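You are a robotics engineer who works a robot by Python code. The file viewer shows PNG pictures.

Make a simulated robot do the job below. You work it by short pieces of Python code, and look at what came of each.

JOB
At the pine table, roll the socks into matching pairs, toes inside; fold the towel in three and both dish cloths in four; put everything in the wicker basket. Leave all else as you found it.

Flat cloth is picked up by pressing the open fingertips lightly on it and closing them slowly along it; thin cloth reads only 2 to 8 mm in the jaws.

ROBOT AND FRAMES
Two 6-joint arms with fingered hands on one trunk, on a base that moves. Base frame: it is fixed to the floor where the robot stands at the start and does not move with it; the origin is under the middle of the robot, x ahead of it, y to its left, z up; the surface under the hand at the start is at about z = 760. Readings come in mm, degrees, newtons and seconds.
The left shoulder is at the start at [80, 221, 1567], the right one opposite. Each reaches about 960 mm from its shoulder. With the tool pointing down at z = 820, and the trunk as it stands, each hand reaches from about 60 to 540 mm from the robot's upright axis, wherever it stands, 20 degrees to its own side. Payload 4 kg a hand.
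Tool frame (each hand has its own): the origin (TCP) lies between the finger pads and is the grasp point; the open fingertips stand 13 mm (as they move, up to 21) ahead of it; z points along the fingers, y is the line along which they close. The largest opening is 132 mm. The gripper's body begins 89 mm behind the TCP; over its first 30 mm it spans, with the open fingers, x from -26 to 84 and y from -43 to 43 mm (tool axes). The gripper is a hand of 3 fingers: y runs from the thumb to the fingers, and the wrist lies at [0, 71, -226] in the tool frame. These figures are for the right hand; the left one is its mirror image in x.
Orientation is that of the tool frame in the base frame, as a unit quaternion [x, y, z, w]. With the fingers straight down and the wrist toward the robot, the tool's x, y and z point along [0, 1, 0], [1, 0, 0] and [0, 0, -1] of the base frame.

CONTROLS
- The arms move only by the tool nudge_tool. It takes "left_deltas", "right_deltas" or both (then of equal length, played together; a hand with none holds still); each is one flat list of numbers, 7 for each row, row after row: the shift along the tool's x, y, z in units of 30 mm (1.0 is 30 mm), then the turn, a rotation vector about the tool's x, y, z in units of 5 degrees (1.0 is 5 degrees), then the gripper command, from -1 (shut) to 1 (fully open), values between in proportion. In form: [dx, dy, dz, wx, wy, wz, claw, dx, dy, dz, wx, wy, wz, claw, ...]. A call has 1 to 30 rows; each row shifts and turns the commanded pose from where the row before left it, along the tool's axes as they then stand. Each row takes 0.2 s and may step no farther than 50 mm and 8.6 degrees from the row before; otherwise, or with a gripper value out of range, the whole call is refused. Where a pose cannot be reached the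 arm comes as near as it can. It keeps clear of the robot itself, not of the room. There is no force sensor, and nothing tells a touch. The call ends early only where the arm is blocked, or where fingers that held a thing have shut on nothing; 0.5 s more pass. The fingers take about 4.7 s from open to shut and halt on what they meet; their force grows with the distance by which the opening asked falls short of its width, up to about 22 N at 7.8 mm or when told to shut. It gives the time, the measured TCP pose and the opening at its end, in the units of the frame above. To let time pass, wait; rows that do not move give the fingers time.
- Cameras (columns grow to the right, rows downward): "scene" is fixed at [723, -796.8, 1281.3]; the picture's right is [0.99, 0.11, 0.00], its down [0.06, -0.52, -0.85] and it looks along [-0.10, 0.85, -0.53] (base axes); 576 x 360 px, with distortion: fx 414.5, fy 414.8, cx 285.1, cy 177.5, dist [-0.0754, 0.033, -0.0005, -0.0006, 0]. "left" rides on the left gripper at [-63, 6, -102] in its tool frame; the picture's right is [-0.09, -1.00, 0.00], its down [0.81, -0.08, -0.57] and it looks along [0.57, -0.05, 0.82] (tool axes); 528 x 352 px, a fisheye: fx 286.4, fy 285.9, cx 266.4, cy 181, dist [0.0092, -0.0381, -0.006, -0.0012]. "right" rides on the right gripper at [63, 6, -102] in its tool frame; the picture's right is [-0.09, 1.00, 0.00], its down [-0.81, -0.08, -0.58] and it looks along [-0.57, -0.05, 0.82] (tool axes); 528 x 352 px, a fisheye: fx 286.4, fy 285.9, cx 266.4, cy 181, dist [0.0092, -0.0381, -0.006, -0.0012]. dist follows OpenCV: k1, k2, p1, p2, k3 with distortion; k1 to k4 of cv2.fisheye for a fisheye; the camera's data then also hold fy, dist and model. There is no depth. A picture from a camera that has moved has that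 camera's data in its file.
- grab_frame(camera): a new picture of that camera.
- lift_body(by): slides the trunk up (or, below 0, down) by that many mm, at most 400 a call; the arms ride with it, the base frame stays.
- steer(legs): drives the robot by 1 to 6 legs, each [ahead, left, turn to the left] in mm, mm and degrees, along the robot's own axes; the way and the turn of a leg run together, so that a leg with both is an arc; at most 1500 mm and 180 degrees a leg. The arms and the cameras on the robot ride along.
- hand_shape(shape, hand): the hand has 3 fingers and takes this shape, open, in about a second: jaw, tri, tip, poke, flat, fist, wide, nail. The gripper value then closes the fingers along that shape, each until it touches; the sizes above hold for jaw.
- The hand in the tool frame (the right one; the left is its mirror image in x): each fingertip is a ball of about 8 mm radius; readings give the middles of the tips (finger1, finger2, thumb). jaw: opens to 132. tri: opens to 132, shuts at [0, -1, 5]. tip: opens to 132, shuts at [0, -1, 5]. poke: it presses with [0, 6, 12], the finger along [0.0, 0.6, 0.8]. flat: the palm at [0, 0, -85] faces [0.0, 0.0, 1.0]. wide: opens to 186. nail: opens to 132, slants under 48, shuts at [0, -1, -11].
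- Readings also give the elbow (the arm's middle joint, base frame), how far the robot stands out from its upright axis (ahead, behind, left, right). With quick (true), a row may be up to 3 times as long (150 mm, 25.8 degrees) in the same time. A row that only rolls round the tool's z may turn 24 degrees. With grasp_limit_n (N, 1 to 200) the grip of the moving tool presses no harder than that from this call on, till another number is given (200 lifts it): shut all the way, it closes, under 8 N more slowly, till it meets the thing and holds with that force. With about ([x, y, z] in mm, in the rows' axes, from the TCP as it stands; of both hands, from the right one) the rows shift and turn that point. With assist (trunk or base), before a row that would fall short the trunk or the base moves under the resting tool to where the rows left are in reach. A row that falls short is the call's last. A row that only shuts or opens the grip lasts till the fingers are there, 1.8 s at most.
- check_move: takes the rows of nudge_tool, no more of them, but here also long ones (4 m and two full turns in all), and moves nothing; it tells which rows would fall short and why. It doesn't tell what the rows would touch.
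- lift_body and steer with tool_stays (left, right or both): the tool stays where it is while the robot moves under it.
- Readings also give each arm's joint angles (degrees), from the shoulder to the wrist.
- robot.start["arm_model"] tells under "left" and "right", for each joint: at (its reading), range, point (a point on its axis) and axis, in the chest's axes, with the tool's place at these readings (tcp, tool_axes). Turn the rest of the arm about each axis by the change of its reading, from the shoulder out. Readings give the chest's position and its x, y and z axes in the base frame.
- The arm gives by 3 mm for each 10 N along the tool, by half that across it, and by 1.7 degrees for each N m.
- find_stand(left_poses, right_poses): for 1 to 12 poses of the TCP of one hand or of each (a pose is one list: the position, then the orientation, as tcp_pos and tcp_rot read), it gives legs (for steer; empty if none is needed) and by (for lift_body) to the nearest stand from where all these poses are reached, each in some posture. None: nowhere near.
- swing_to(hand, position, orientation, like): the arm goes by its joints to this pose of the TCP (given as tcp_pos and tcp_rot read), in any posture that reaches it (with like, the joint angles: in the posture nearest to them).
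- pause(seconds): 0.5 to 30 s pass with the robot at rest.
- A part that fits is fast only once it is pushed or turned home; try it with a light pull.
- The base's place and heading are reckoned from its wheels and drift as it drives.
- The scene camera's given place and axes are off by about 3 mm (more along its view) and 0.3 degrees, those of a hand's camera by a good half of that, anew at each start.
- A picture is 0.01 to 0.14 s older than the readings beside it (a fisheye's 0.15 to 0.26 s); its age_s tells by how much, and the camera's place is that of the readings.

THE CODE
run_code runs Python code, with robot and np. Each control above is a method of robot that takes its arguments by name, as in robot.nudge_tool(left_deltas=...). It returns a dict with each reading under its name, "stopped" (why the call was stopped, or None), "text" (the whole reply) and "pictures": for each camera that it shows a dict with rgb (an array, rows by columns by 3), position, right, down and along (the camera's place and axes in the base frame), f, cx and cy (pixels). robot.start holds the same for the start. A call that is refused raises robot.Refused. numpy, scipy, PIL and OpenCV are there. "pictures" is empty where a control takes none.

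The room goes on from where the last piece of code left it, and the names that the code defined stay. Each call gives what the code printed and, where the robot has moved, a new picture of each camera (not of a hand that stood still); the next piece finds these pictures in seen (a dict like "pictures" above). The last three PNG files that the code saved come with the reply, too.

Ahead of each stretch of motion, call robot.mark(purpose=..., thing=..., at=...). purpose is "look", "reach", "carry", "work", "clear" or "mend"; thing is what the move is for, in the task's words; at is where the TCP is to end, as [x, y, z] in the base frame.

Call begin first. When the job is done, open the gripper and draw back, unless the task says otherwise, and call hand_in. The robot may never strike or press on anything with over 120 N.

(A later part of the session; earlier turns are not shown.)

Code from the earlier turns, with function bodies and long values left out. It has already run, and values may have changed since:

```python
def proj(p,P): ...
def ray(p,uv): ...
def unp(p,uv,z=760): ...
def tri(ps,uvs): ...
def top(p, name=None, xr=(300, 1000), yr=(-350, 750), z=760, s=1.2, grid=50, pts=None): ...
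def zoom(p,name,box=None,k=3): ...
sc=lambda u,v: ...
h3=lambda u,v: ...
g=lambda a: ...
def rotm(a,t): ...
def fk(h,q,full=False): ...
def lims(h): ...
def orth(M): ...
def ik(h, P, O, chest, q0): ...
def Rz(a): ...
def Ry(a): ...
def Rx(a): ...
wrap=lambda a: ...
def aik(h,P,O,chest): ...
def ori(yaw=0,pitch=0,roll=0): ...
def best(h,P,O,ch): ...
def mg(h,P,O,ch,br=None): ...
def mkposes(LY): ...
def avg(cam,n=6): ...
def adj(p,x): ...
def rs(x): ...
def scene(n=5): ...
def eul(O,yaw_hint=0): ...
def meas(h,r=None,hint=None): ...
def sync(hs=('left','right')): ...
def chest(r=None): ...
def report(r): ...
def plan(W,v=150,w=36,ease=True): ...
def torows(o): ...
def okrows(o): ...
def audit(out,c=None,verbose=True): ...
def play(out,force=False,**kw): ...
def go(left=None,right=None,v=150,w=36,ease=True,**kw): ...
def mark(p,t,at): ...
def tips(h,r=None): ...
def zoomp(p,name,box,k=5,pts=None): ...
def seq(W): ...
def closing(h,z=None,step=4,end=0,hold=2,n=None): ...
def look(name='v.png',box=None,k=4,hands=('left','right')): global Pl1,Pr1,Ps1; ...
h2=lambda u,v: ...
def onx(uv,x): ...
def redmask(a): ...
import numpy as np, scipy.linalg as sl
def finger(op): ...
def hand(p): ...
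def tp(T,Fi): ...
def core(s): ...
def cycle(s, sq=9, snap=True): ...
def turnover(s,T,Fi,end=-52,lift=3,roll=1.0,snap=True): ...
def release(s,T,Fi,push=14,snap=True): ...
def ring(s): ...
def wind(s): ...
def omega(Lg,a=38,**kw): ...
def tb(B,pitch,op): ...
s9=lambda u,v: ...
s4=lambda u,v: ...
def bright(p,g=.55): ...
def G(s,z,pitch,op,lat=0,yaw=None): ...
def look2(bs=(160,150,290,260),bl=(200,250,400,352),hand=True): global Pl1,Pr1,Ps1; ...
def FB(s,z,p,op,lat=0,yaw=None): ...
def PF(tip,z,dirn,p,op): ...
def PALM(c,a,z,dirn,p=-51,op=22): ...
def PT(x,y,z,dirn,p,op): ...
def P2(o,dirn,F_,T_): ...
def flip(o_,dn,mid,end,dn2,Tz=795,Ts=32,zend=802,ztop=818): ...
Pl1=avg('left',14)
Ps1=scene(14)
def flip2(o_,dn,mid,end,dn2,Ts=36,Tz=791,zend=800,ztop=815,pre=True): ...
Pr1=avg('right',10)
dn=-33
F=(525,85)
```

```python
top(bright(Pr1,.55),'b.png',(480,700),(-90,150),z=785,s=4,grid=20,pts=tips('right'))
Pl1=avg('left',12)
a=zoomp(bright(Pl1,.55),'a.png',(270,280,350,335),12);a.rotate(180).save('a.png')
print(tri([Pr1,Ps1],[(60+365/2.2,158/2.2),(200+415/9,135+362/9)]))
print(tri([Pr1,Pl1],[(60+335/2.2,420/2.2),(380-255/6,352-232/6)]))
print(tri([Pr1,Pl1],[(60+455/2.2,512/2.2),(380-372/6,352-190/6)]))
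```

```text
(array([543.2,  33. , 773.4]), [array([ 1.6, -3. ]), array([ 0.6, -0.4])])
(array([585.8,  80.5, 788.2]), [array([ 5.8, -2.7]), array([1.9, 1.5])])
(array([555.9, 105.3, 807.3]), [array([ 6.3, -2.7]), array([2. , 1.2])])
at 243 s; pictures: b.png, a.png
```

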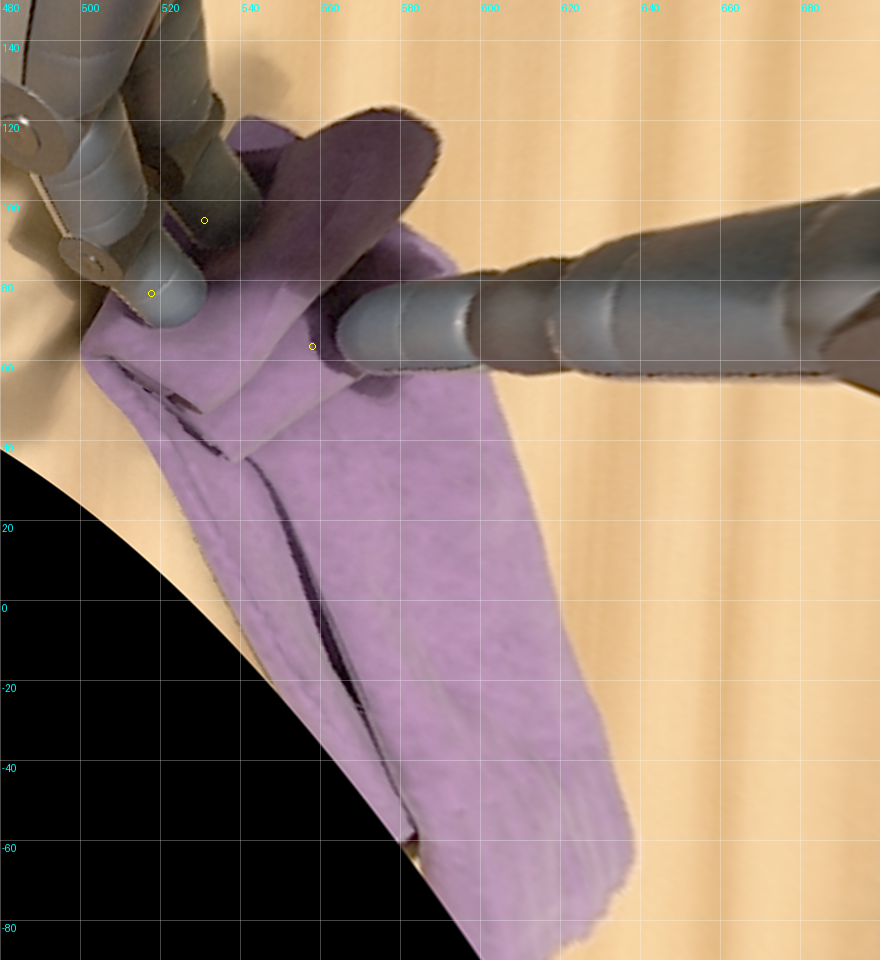

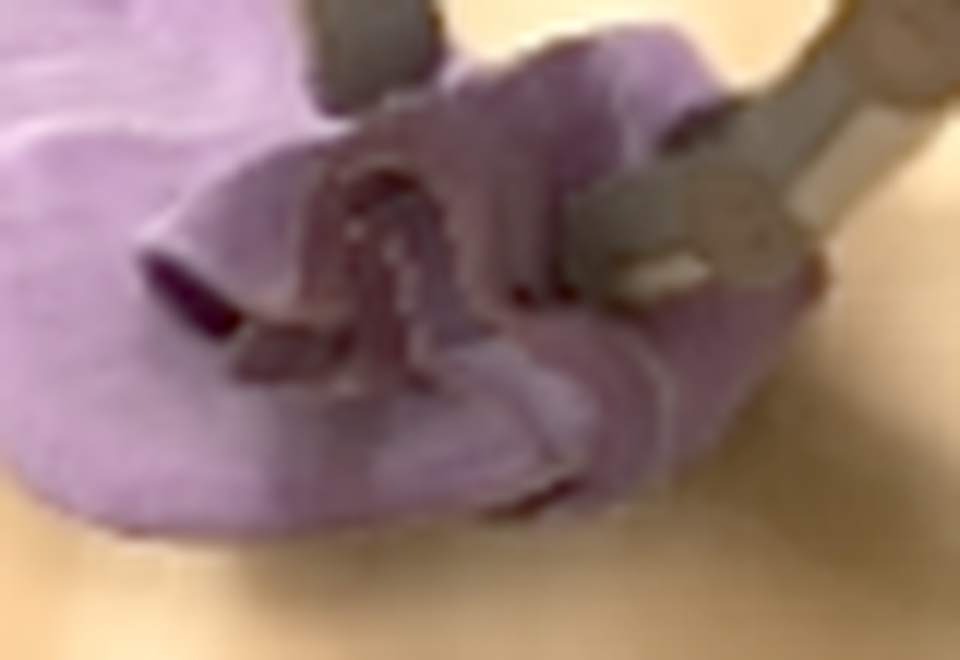

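```python
F=np.array([525,85.]);dn=-38
go(right=[P2(F,dn+2,(0,791),(57,803)),P2(F,dn,(0,790),(57,785)),P2(F,dn,(0,790),(42,784)),P2(F,dn,(0,790),(29,786))],v=50,w=30,grasp_limit_n=10)
look2((200,135,300,215),(250,270,370,345))
print(tips('right').round(1))
```

```text
right rows 13 min margin 27.6 at 1 max joint step 7.1 end q [ -40.    1.   92.  -32.  -87. -102.]
t 246.6 stopped: None
left [530.9 398.9 879.9 165.7   0.2  -0.1] err [ 0.9 -1.1 -0.1 -0.3  0.2 -0.1] open 95.7 tips [[-11.9, 54.9, 5.3], [11.9, 55.1, 5.3], [-0.4, -57.0, 4.2]] q [27, -14, 0, 121, 26, -76, 140]
right [536.3  76.6 792.7 142.1   7.6  -0. ] err [-0.6  0.9 -0.1  0.1 -0.2 -0. ] open 16.4 tips [[11.3, 13.0, 2.6], [-12.6, 13.1, 3.8], [-0.1, -12.1, 1.9]] q [-41, 1, 0, 92, -32, -87, -101]
[[518.9  75.8 791.8]
 [533.4  94.8 790.7]
 [545.6  69.5 789.2]]
at 247 s; pictures: scene, right, a.png, b.png, c.png
```

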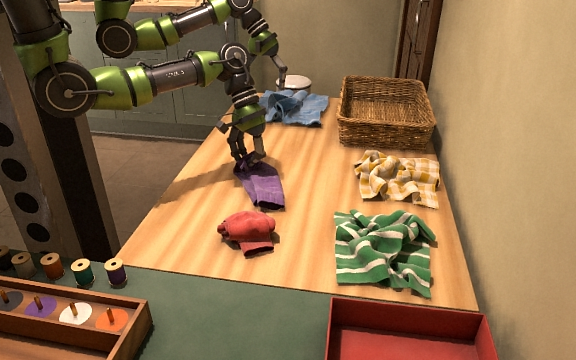

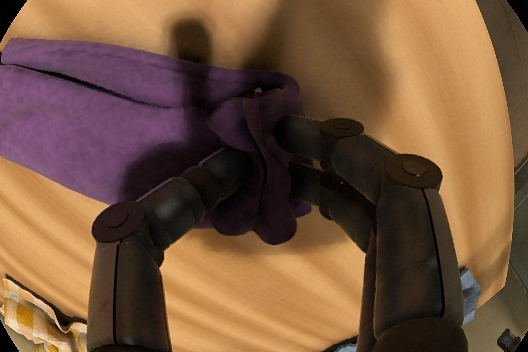

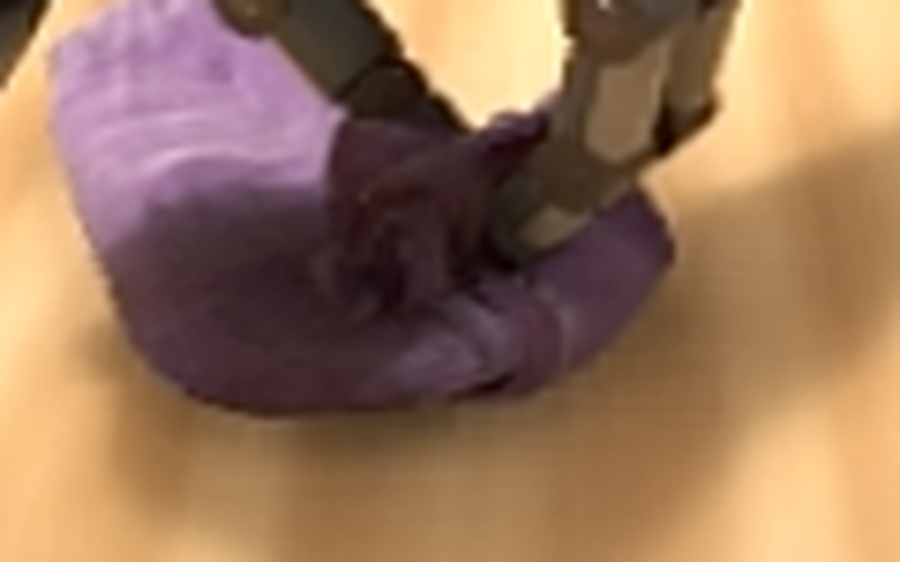

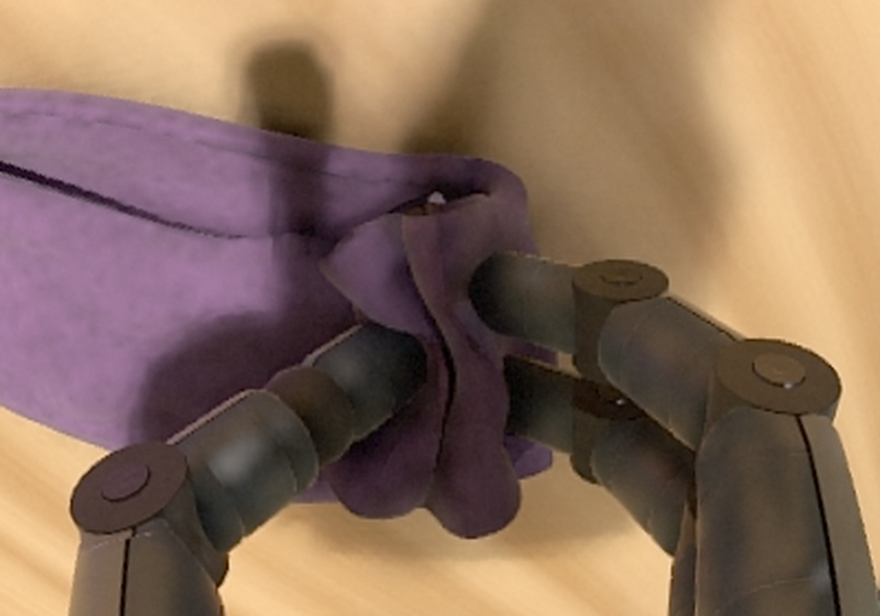

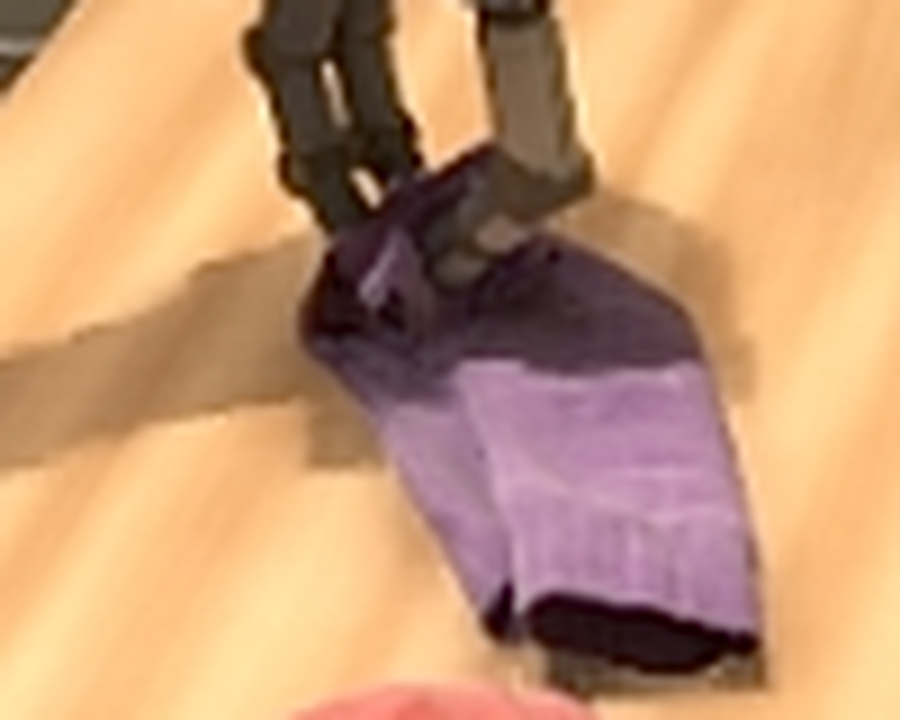

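```python
dn=-42
go(right=[PT(538,75,796,-39,20,4),PT(543,70,802,-41,44,0),PT(547,66,799,dn,56,0)],v=50,w=40,grasp_limit_n=14)
look2((200,135,300,215),(250,270,370,345))
top(bright(Pl1,.8),'c.png',(480,700),(-90,150),z=780,s=4,grid=20,pts=tips('right'))
print(tips('right').round(1))
```

```text
right rows 8 min margin 23.4 at 7 max joint step 6.9 end q [ -15.   14.   68.   13.  -91. -124.]
t 248.8 stopped: None
left [530.8 398.7 880.  165.7   0.2  -0.1] err [ 0.8 -1.3  0.  -0.3  0.2 -0.1] open 95.7 tips [[-11.9, 54.9, 5.3], [11.9, 55.1, 5.3], [-0.4, -57.0, 4.2]] q [27, -14, 0, 121, 26, -76, 140]
right [546.1  66.7 798.6 138.4  56.   -0.2] err [-0.9  0.7 -0.4  0.4  0.  -0.2] open 13.0 tips [[11.9, 10.9, 4.4], [-11.8, 12.0, 3.6], [0.4, -9.7, 0.9]] q [-15, 14, 0, 70, 13, -92, -124]
[[530.9  64.3 805.2]
 [546.7  81.9 806.6]
 [549.3  63.3 790.1]]
at 249 s; pictures: scene, right, a.png, b.png, c.png
```

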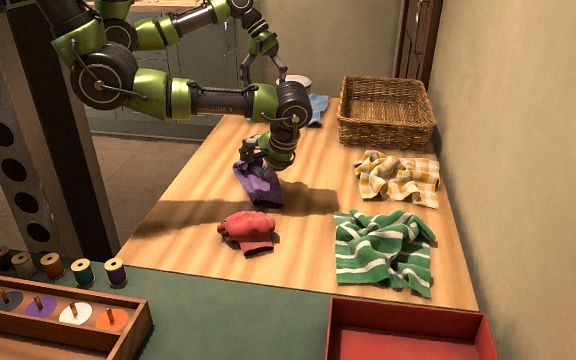

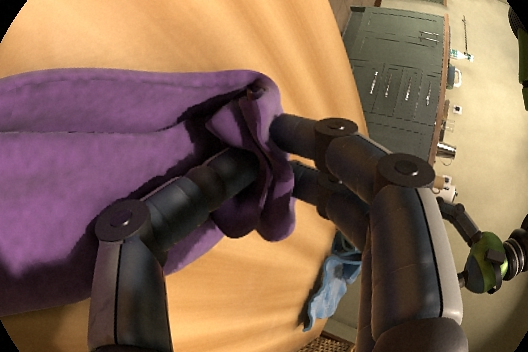

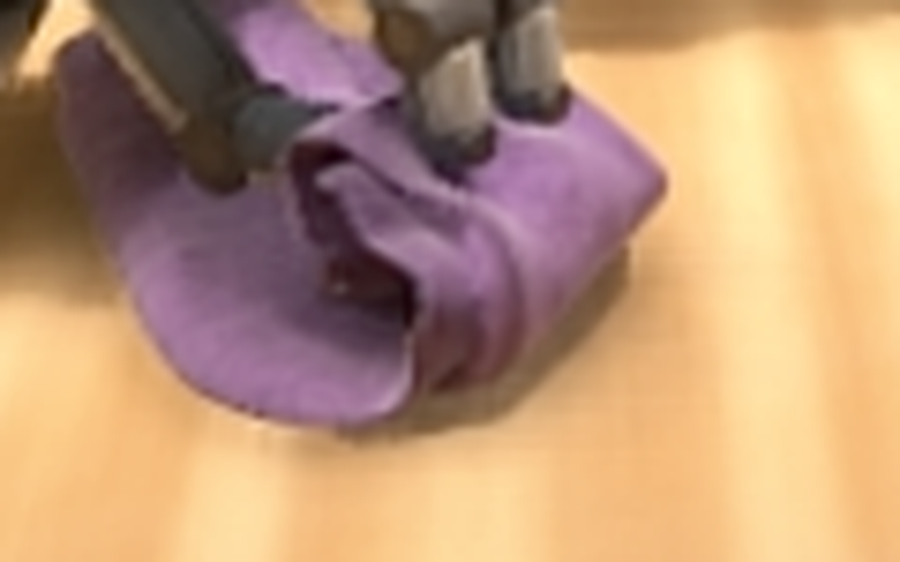

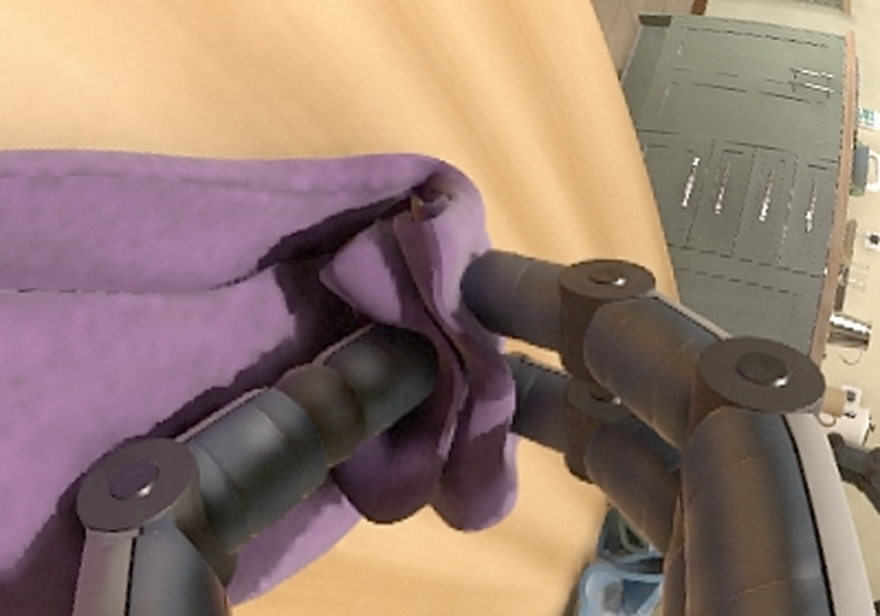

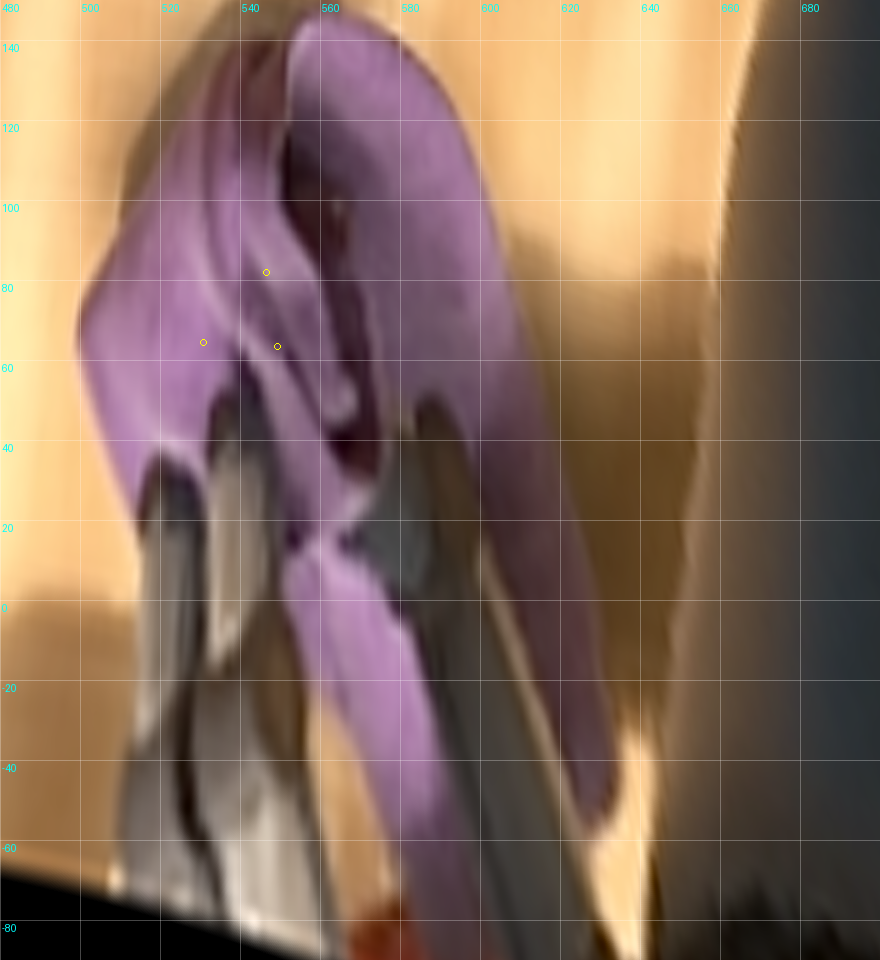

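```python
F=np.array([538,74.]);dn=-42
go(right=[P2(F,dn,(0,804),(25,788)),P2(F,dn,(-2,799),(46,789)),P2(F,dn,(-2,797),(46,813)),P2(F,dn,(-8,808),(20,815)),P2(F,dn,(-18,809),(11,796)),P2(F,dn,(-44,803),(9,795))],v=70,w=40)
look2((200,135,300,215),(250,270,370,345))
top(bright(Pr1,.55),'c.png',(480,700),(-90,150),z=783,s=4,grid=20,pts=tips('right'))
print(tips('right').round(1))
```

```text
right rows 33 min margin 20.8 at 20 max joint step 8.8 end q [-42.   1.  94. -31. -91. -98.]
t 256.6 stopped: None
left [530.9 399.  879.9 165.7   0.3  -0.2] err [ 0.9 -1.  -0.1 -0.3  0.3 -0.2] open 95.7 tips [[-11.9, 54.9, 5.3], [11.9, 55.1, 5.3], [-0.4, -57.0, 4.2]] q [27, -14, 0, 121, 26, -76, 140]
right [525.   86.4 804.  137.9   8.6  -0.2] err [-0.5  1.2  0.3 -0.1  0.  -0.2] open 35.9 tips [[11.8, 26.7, 6.0], [-11.3, 27.2, 4.2], [-0.4, -27.6, 3.4]] q [-42, 1, 0, 94, -31, -92, -97]
[[496.8  95.9 802. ]
 [512.1 113.2 803.9]
 [545.2  68.8 796.5]]
at 257 s; pictures: scene, right, a.png, b.png, c.png
```

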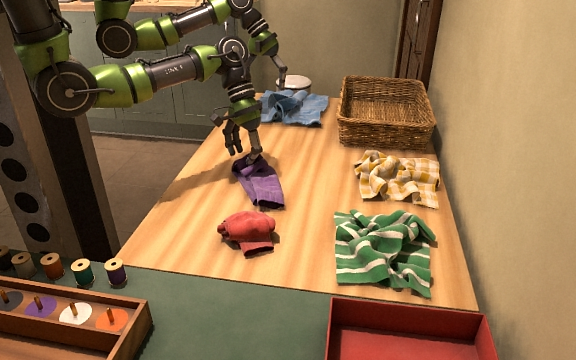

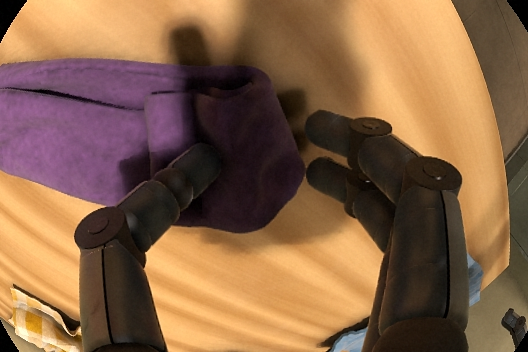

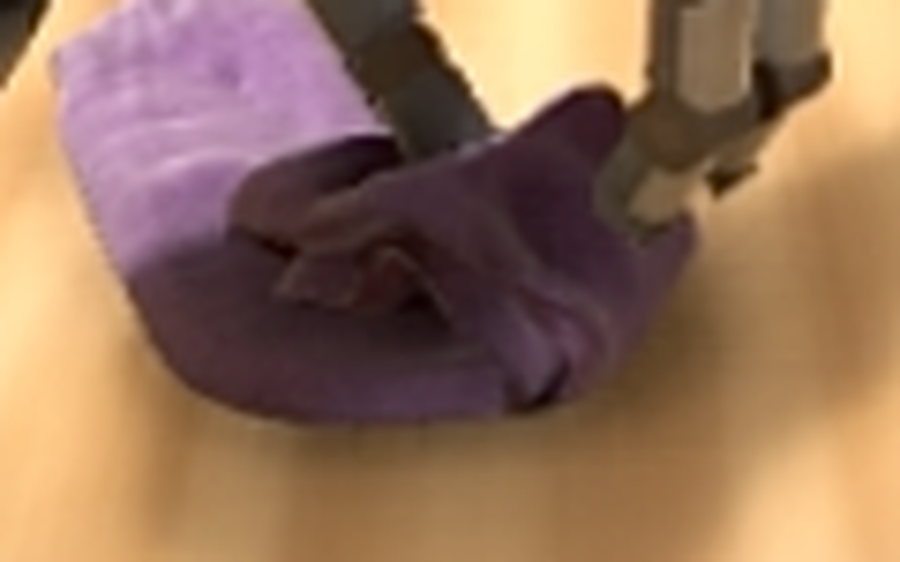

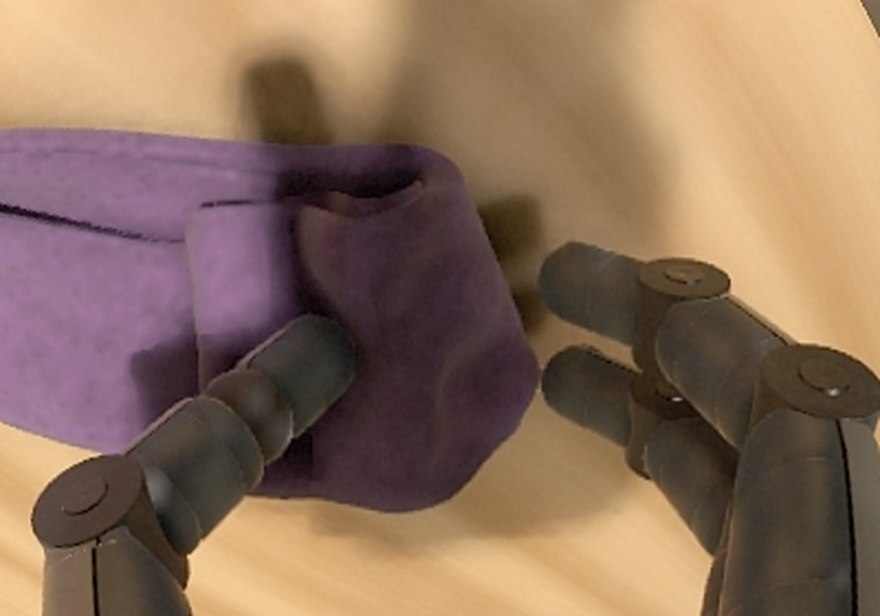

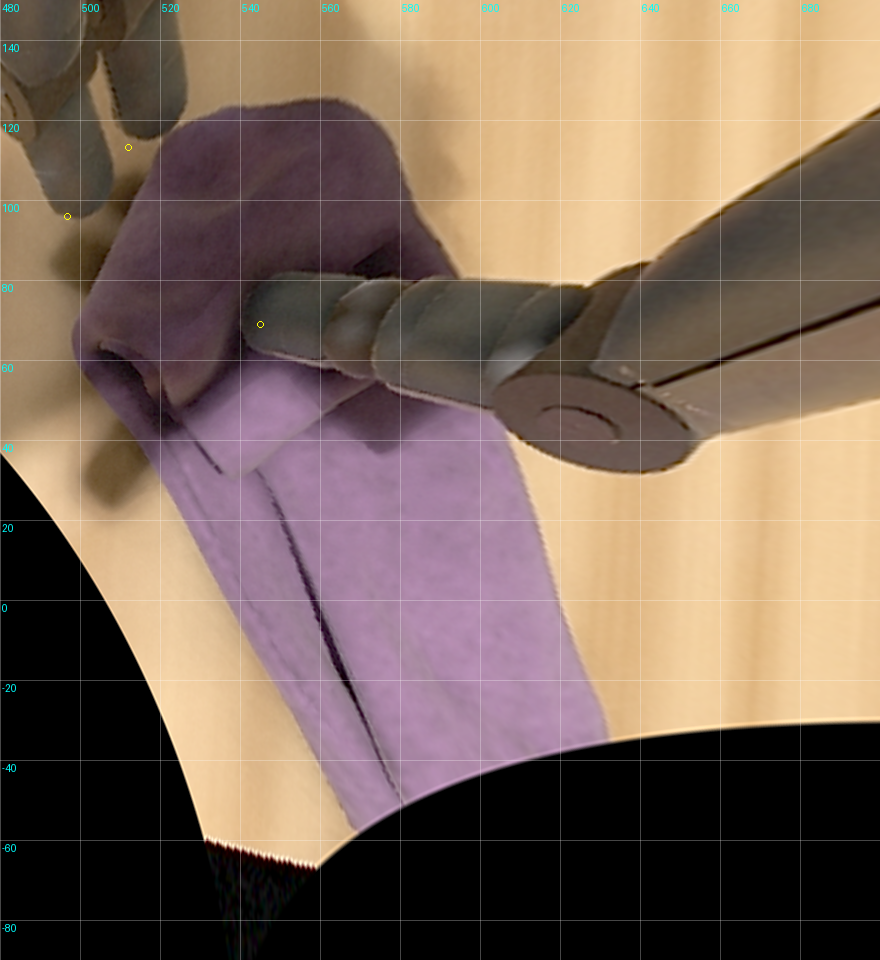

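```python
F=np.array([523,86.]);dn=-38
mark('mend','roll the purple socks',(542,71,796))
go(right=[P2(F,dn,(-6,804),(28,796)),P2(F,dn,(0,788),(30,799)),P2(F,dn,(0,787),(48,803))],v=60,w=40)
look2((200,135,300,215),(250,270,370,345))
top(bright(Pr1,.55),'c.png',(480,700),(-90,150),z=785,s=4,grid=20,pts=tips('right'))
print(tips('right').round(1))
```

```text
right rows 17 min margin 22.9 at 12 max joint step 8.7 end q [-54.   1.  87. -59. -91. -87.]
t 260.4 stopped: None
left [531.1 398.9 879.8 165.7   0.3  -0.2] err [ 1.1 -1.1 -0.2 -0.3  0.3 -0.2] open 95.7 tips [[-11.9, 54.9, 5.3], [11.9, 55.1, 5.3], [-0.4, -57.0, 4.2]] q [27, -14, 0, 121, 26, -76, 140]
right [540.4  73.2 799.1 142.  -18.3  -0. ] err [-0.3  1.  -0.5  0.   0.1 -0. ] open 33.8 tips [[11.4, 24.6, 4.6], [-12.0, 24.3, 5.7], [-0.2, -25.5, 4.6]] q [-55, 0, 0, 87, -58, -91, -87]
[[516.1  77.7 787. ]
 [531.   95.8 786.1]
 [560.7  57.6 802.8]]
at 260 s; pictures: scene, right, a.png, b.png, c.png
```

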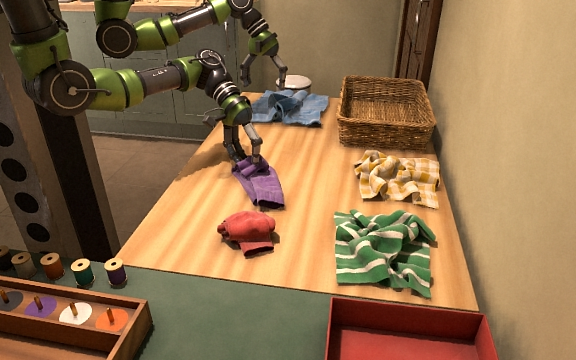

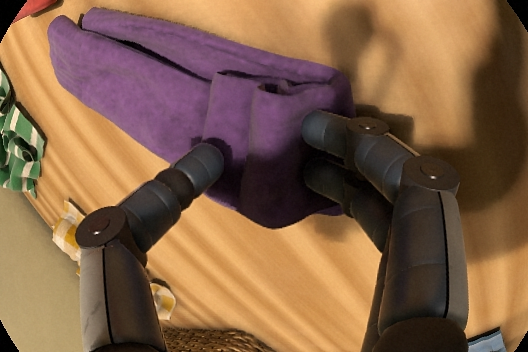

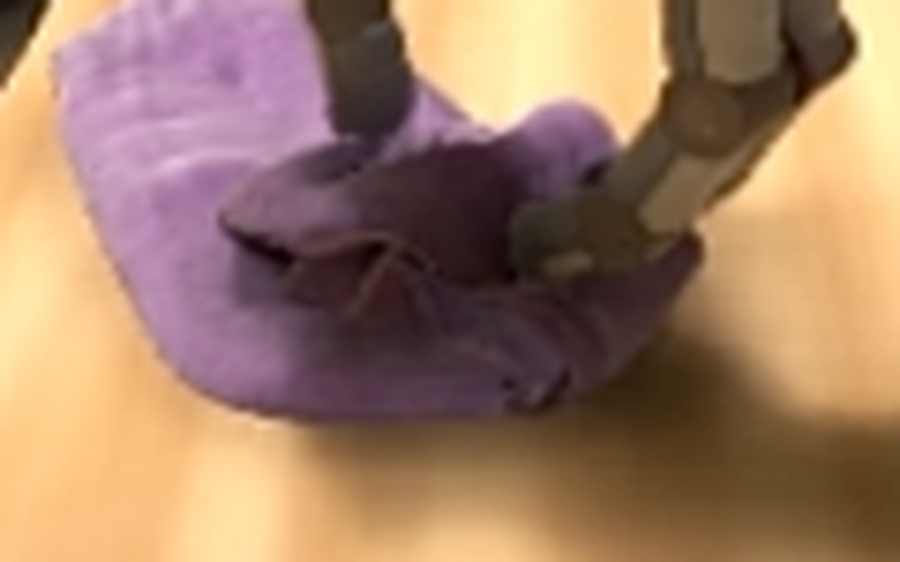

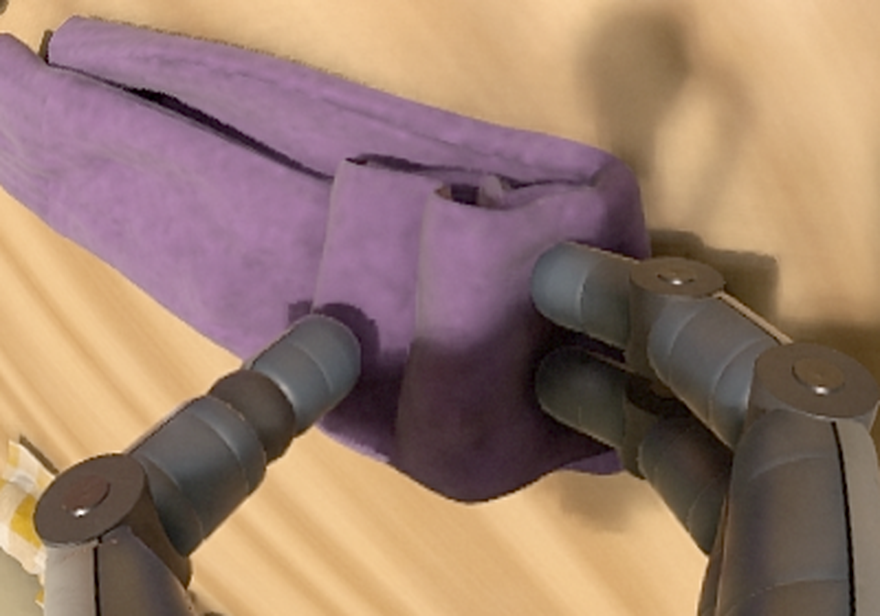

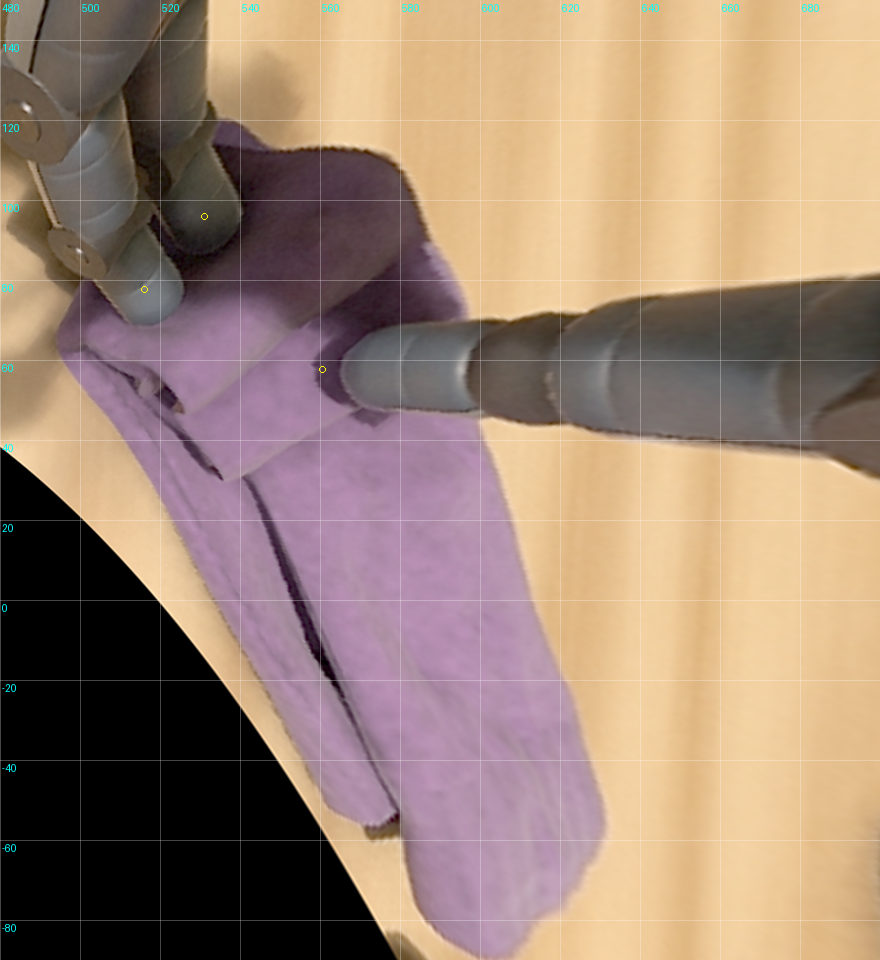

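```python
go(right=[P2(F,dn,(0,787),(51,795)),P2(F,dn,(0,787),(51,787)),P2(F,dn,(0,787),(38,786.5)),P2(F,dn,(0,787),(24,786.5))],v=45,w=30,grasp_limit_n=12)
look2((200,135,300,215),(250,270,370,345))
print(tips('right').round(1))
```

```text
right rows 10 min margin 24.4 at 0 max joint step 6.7 end q [-45.   1.  92. -39. -87. -97.]
t 262.9 stopped: None
left [530.9 398.9 879.9 165.7   0.3  -0.2] err [ 0.9 -1.1 -0.1 -0.3  0.3 -0.2] open 95.7 tips [[-11.9, 54.9, 5.3], [11.9, 55.1, 5.3], [-0.4, -57.0, 4.2]] q [27, -14, 0, 121, 26, -76, 140]
right [532.1  79.6 791.4 141.9   1.3  -0.2] err [-0.4  1.  -0.1 -0.1  0.1 -0.2] open 10.4 tips [[11.6, 9.2, 2.9], [-12.0, 9.0, 4.0], [0.0, -8.0, 0.4]] q [-45, 0, 0, 92, -38, -88, -96]
[[517.7  76.2 788.7]
 [532.4  94.7 787.7]
 [538.4  74.7 790.8]]
at 263 s; pictures: scene, right, a.png, b.png, c.png
```

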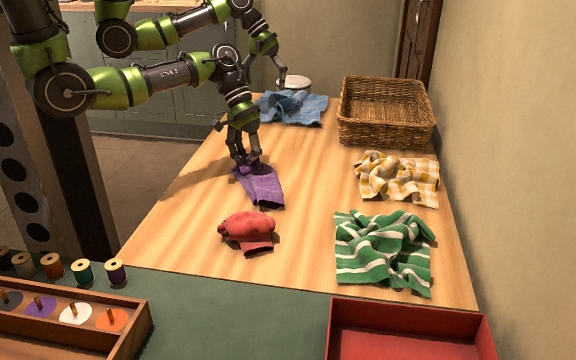

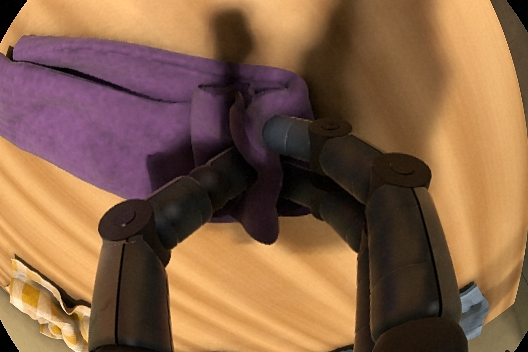

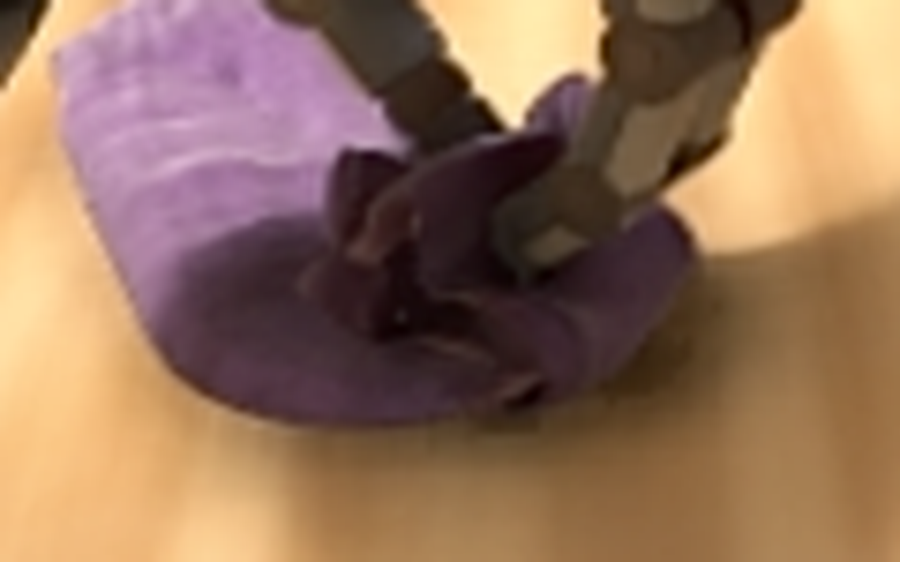

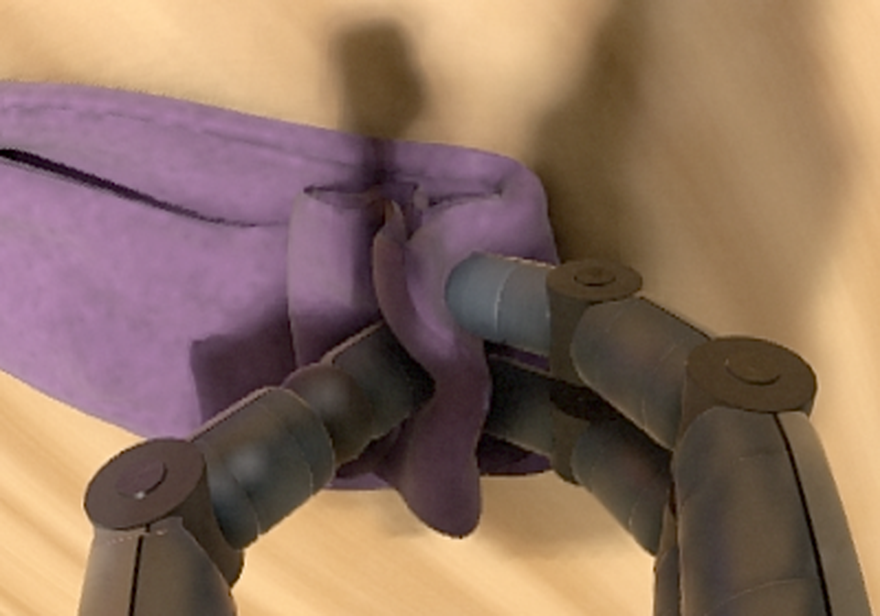

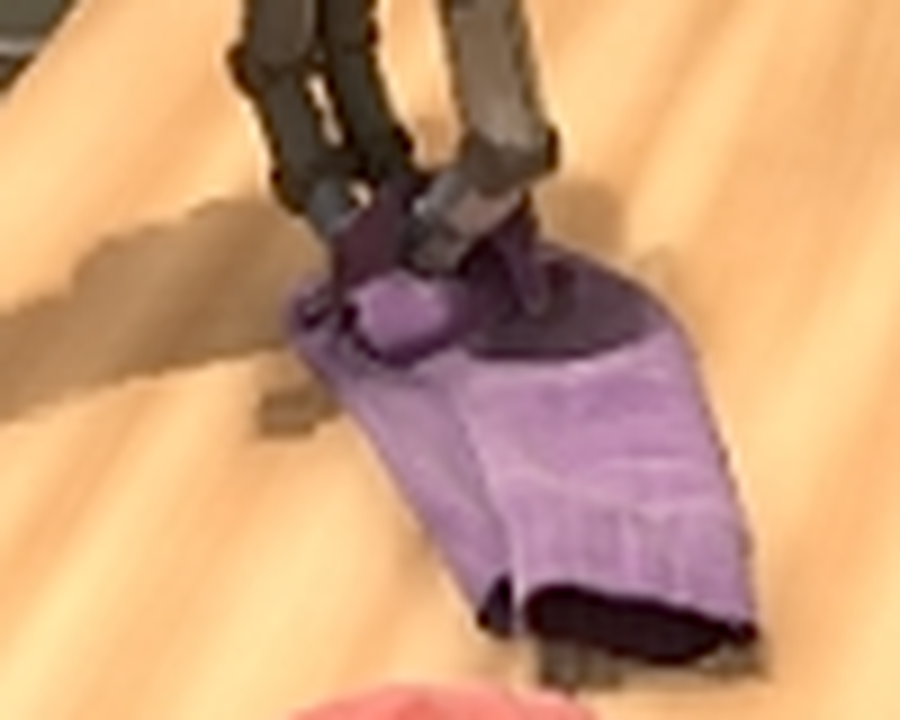

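```python
mark('work','roll the purple socks',(500,150,786))
go(right=[PT(528,83,797,-38,-8,0),PT(508,108,796,-42,-25,0),PT(500,150,792,-44,-36,0),PT(498,153,784,-44,-42,0)],v=70,w=36,grasp_limit_n=14)
look2((190,120,300,215),(200,240,370,345))
print(tips('right').round(1))
```

```text
right rows 9 min margin 5.4 at 9 max joint step 9.5 end q [ -72.   22.   42.  -71. -110.  -59.]
t 265.8 stopped: None
left [530.9 399.  879.9 165.7   0.2  -0.1] err [ 0.9 -1.  -0.1 -0.3  0.2 -0.1] open 95.7 tips [[-11.9, 54.9, 5.3], [11.9, 55.1, 5.3], [-0.4, -57.0, 4.2]] q [26, -14, 0, 121, 25, -76, 140]
right [497.8 154.3 784.2 135.8 -41.9  -0.2] err [-0.2  1.3  0.2 -0.2  0.1 -0.2] open 6.2 tips [[11.8, 7.0, 3.6], [-11.8, 8.0, 4.4], [0.0, -8.1, 1.4]] q [-72, 22, 0, 43, -70, -110, -59]
[[487.6 147.8 776.8]
 [503.9 164.9 775.6]
 [502.8 149.5 788.6]]
at 266 s; pictures: scene, right, a.png, b.png, c.png
```

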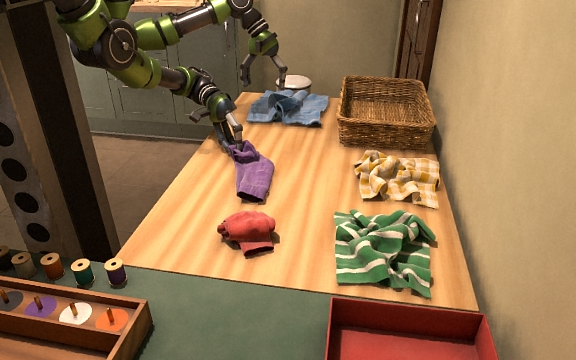

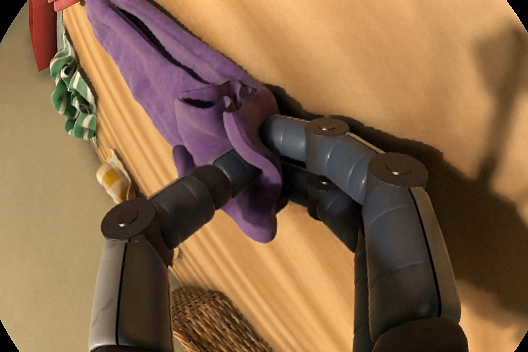

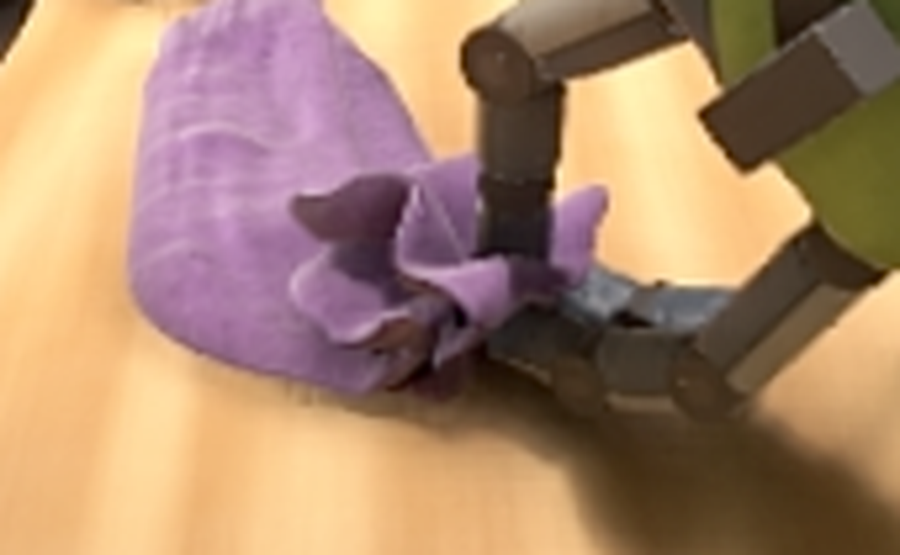

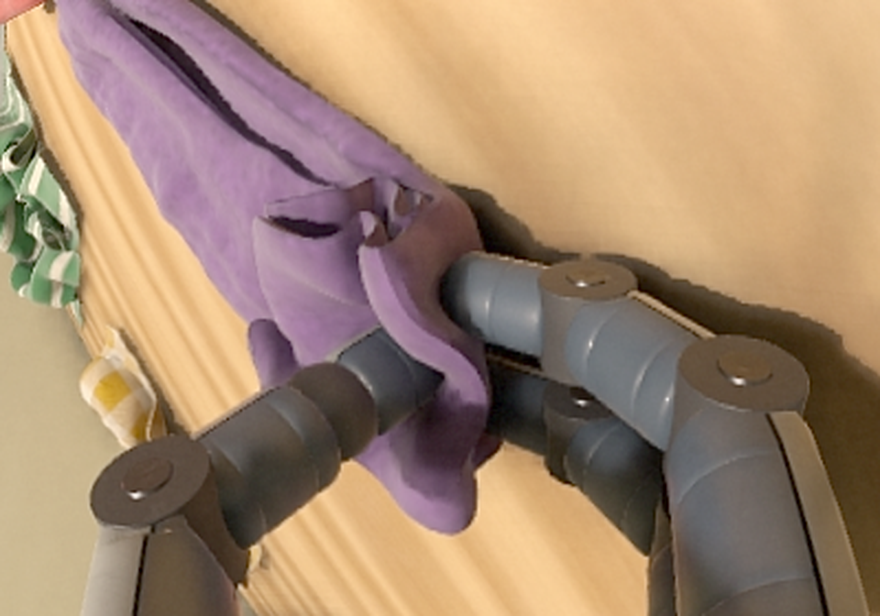

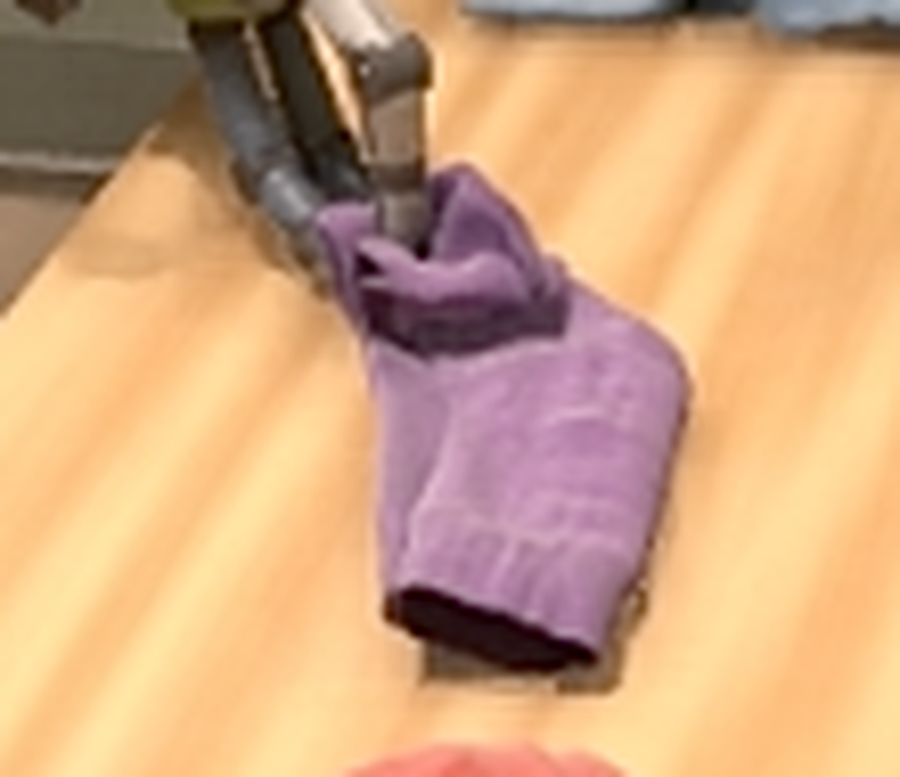

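```python
o_=np.array([496,156.]);dn=-46
go(right=[P2(o_,dn,(-8,774),(14,789)),P2(o_,dn,(-22,775),(22,790)),P2(o_,dn,(-24,800),(22,810))],v=50,w=36)
look2((190,120,300,215),(200,240,370,345))
top(bright(Pr1,.55),'b.png',(440,680),(-60,210),z=778,s=3.4,grid=20,pts=tips('right'))
print(tips('right').round(1))
```

```text
right rows 10 min margin 5.4 at 0 max joint step 4.8 end q [ -62.   10.   80.  -51. -104.  -78.]
t 268.3 stopped: None
left [531.1 399.2 879.7 165.7   0.3  -0.2] err [ 1.1 -0.8 -0.3 -0.3  0.3 -0.2] open 95.7 tips [[-11.9, 54.9, 5.3], [11.9, 55.1, 5.3], [-0.4, -57.0, 4.2]] q [27, -14, 0, 121, 26, -76, 140]
right [494.  158.3 809.8 134.2 -12.1  -0.1] err [-0.6  0.8  0.1  0.2  0.2 -0.1] open 30.4 tips [[12.1, 22.6, 5.6], [-12.7, 23.2, 5.0], [0.1, -24.1, 4.0]] q [-63, 10, 0, 80, -50, -104, -78]
[[470.7 164.9 799.6]
 [488.  182.7 800.1]
 [510.9 140.7 810.9]]
at 268 s; pictures: scene, right, a.png, c.png, b.png
```

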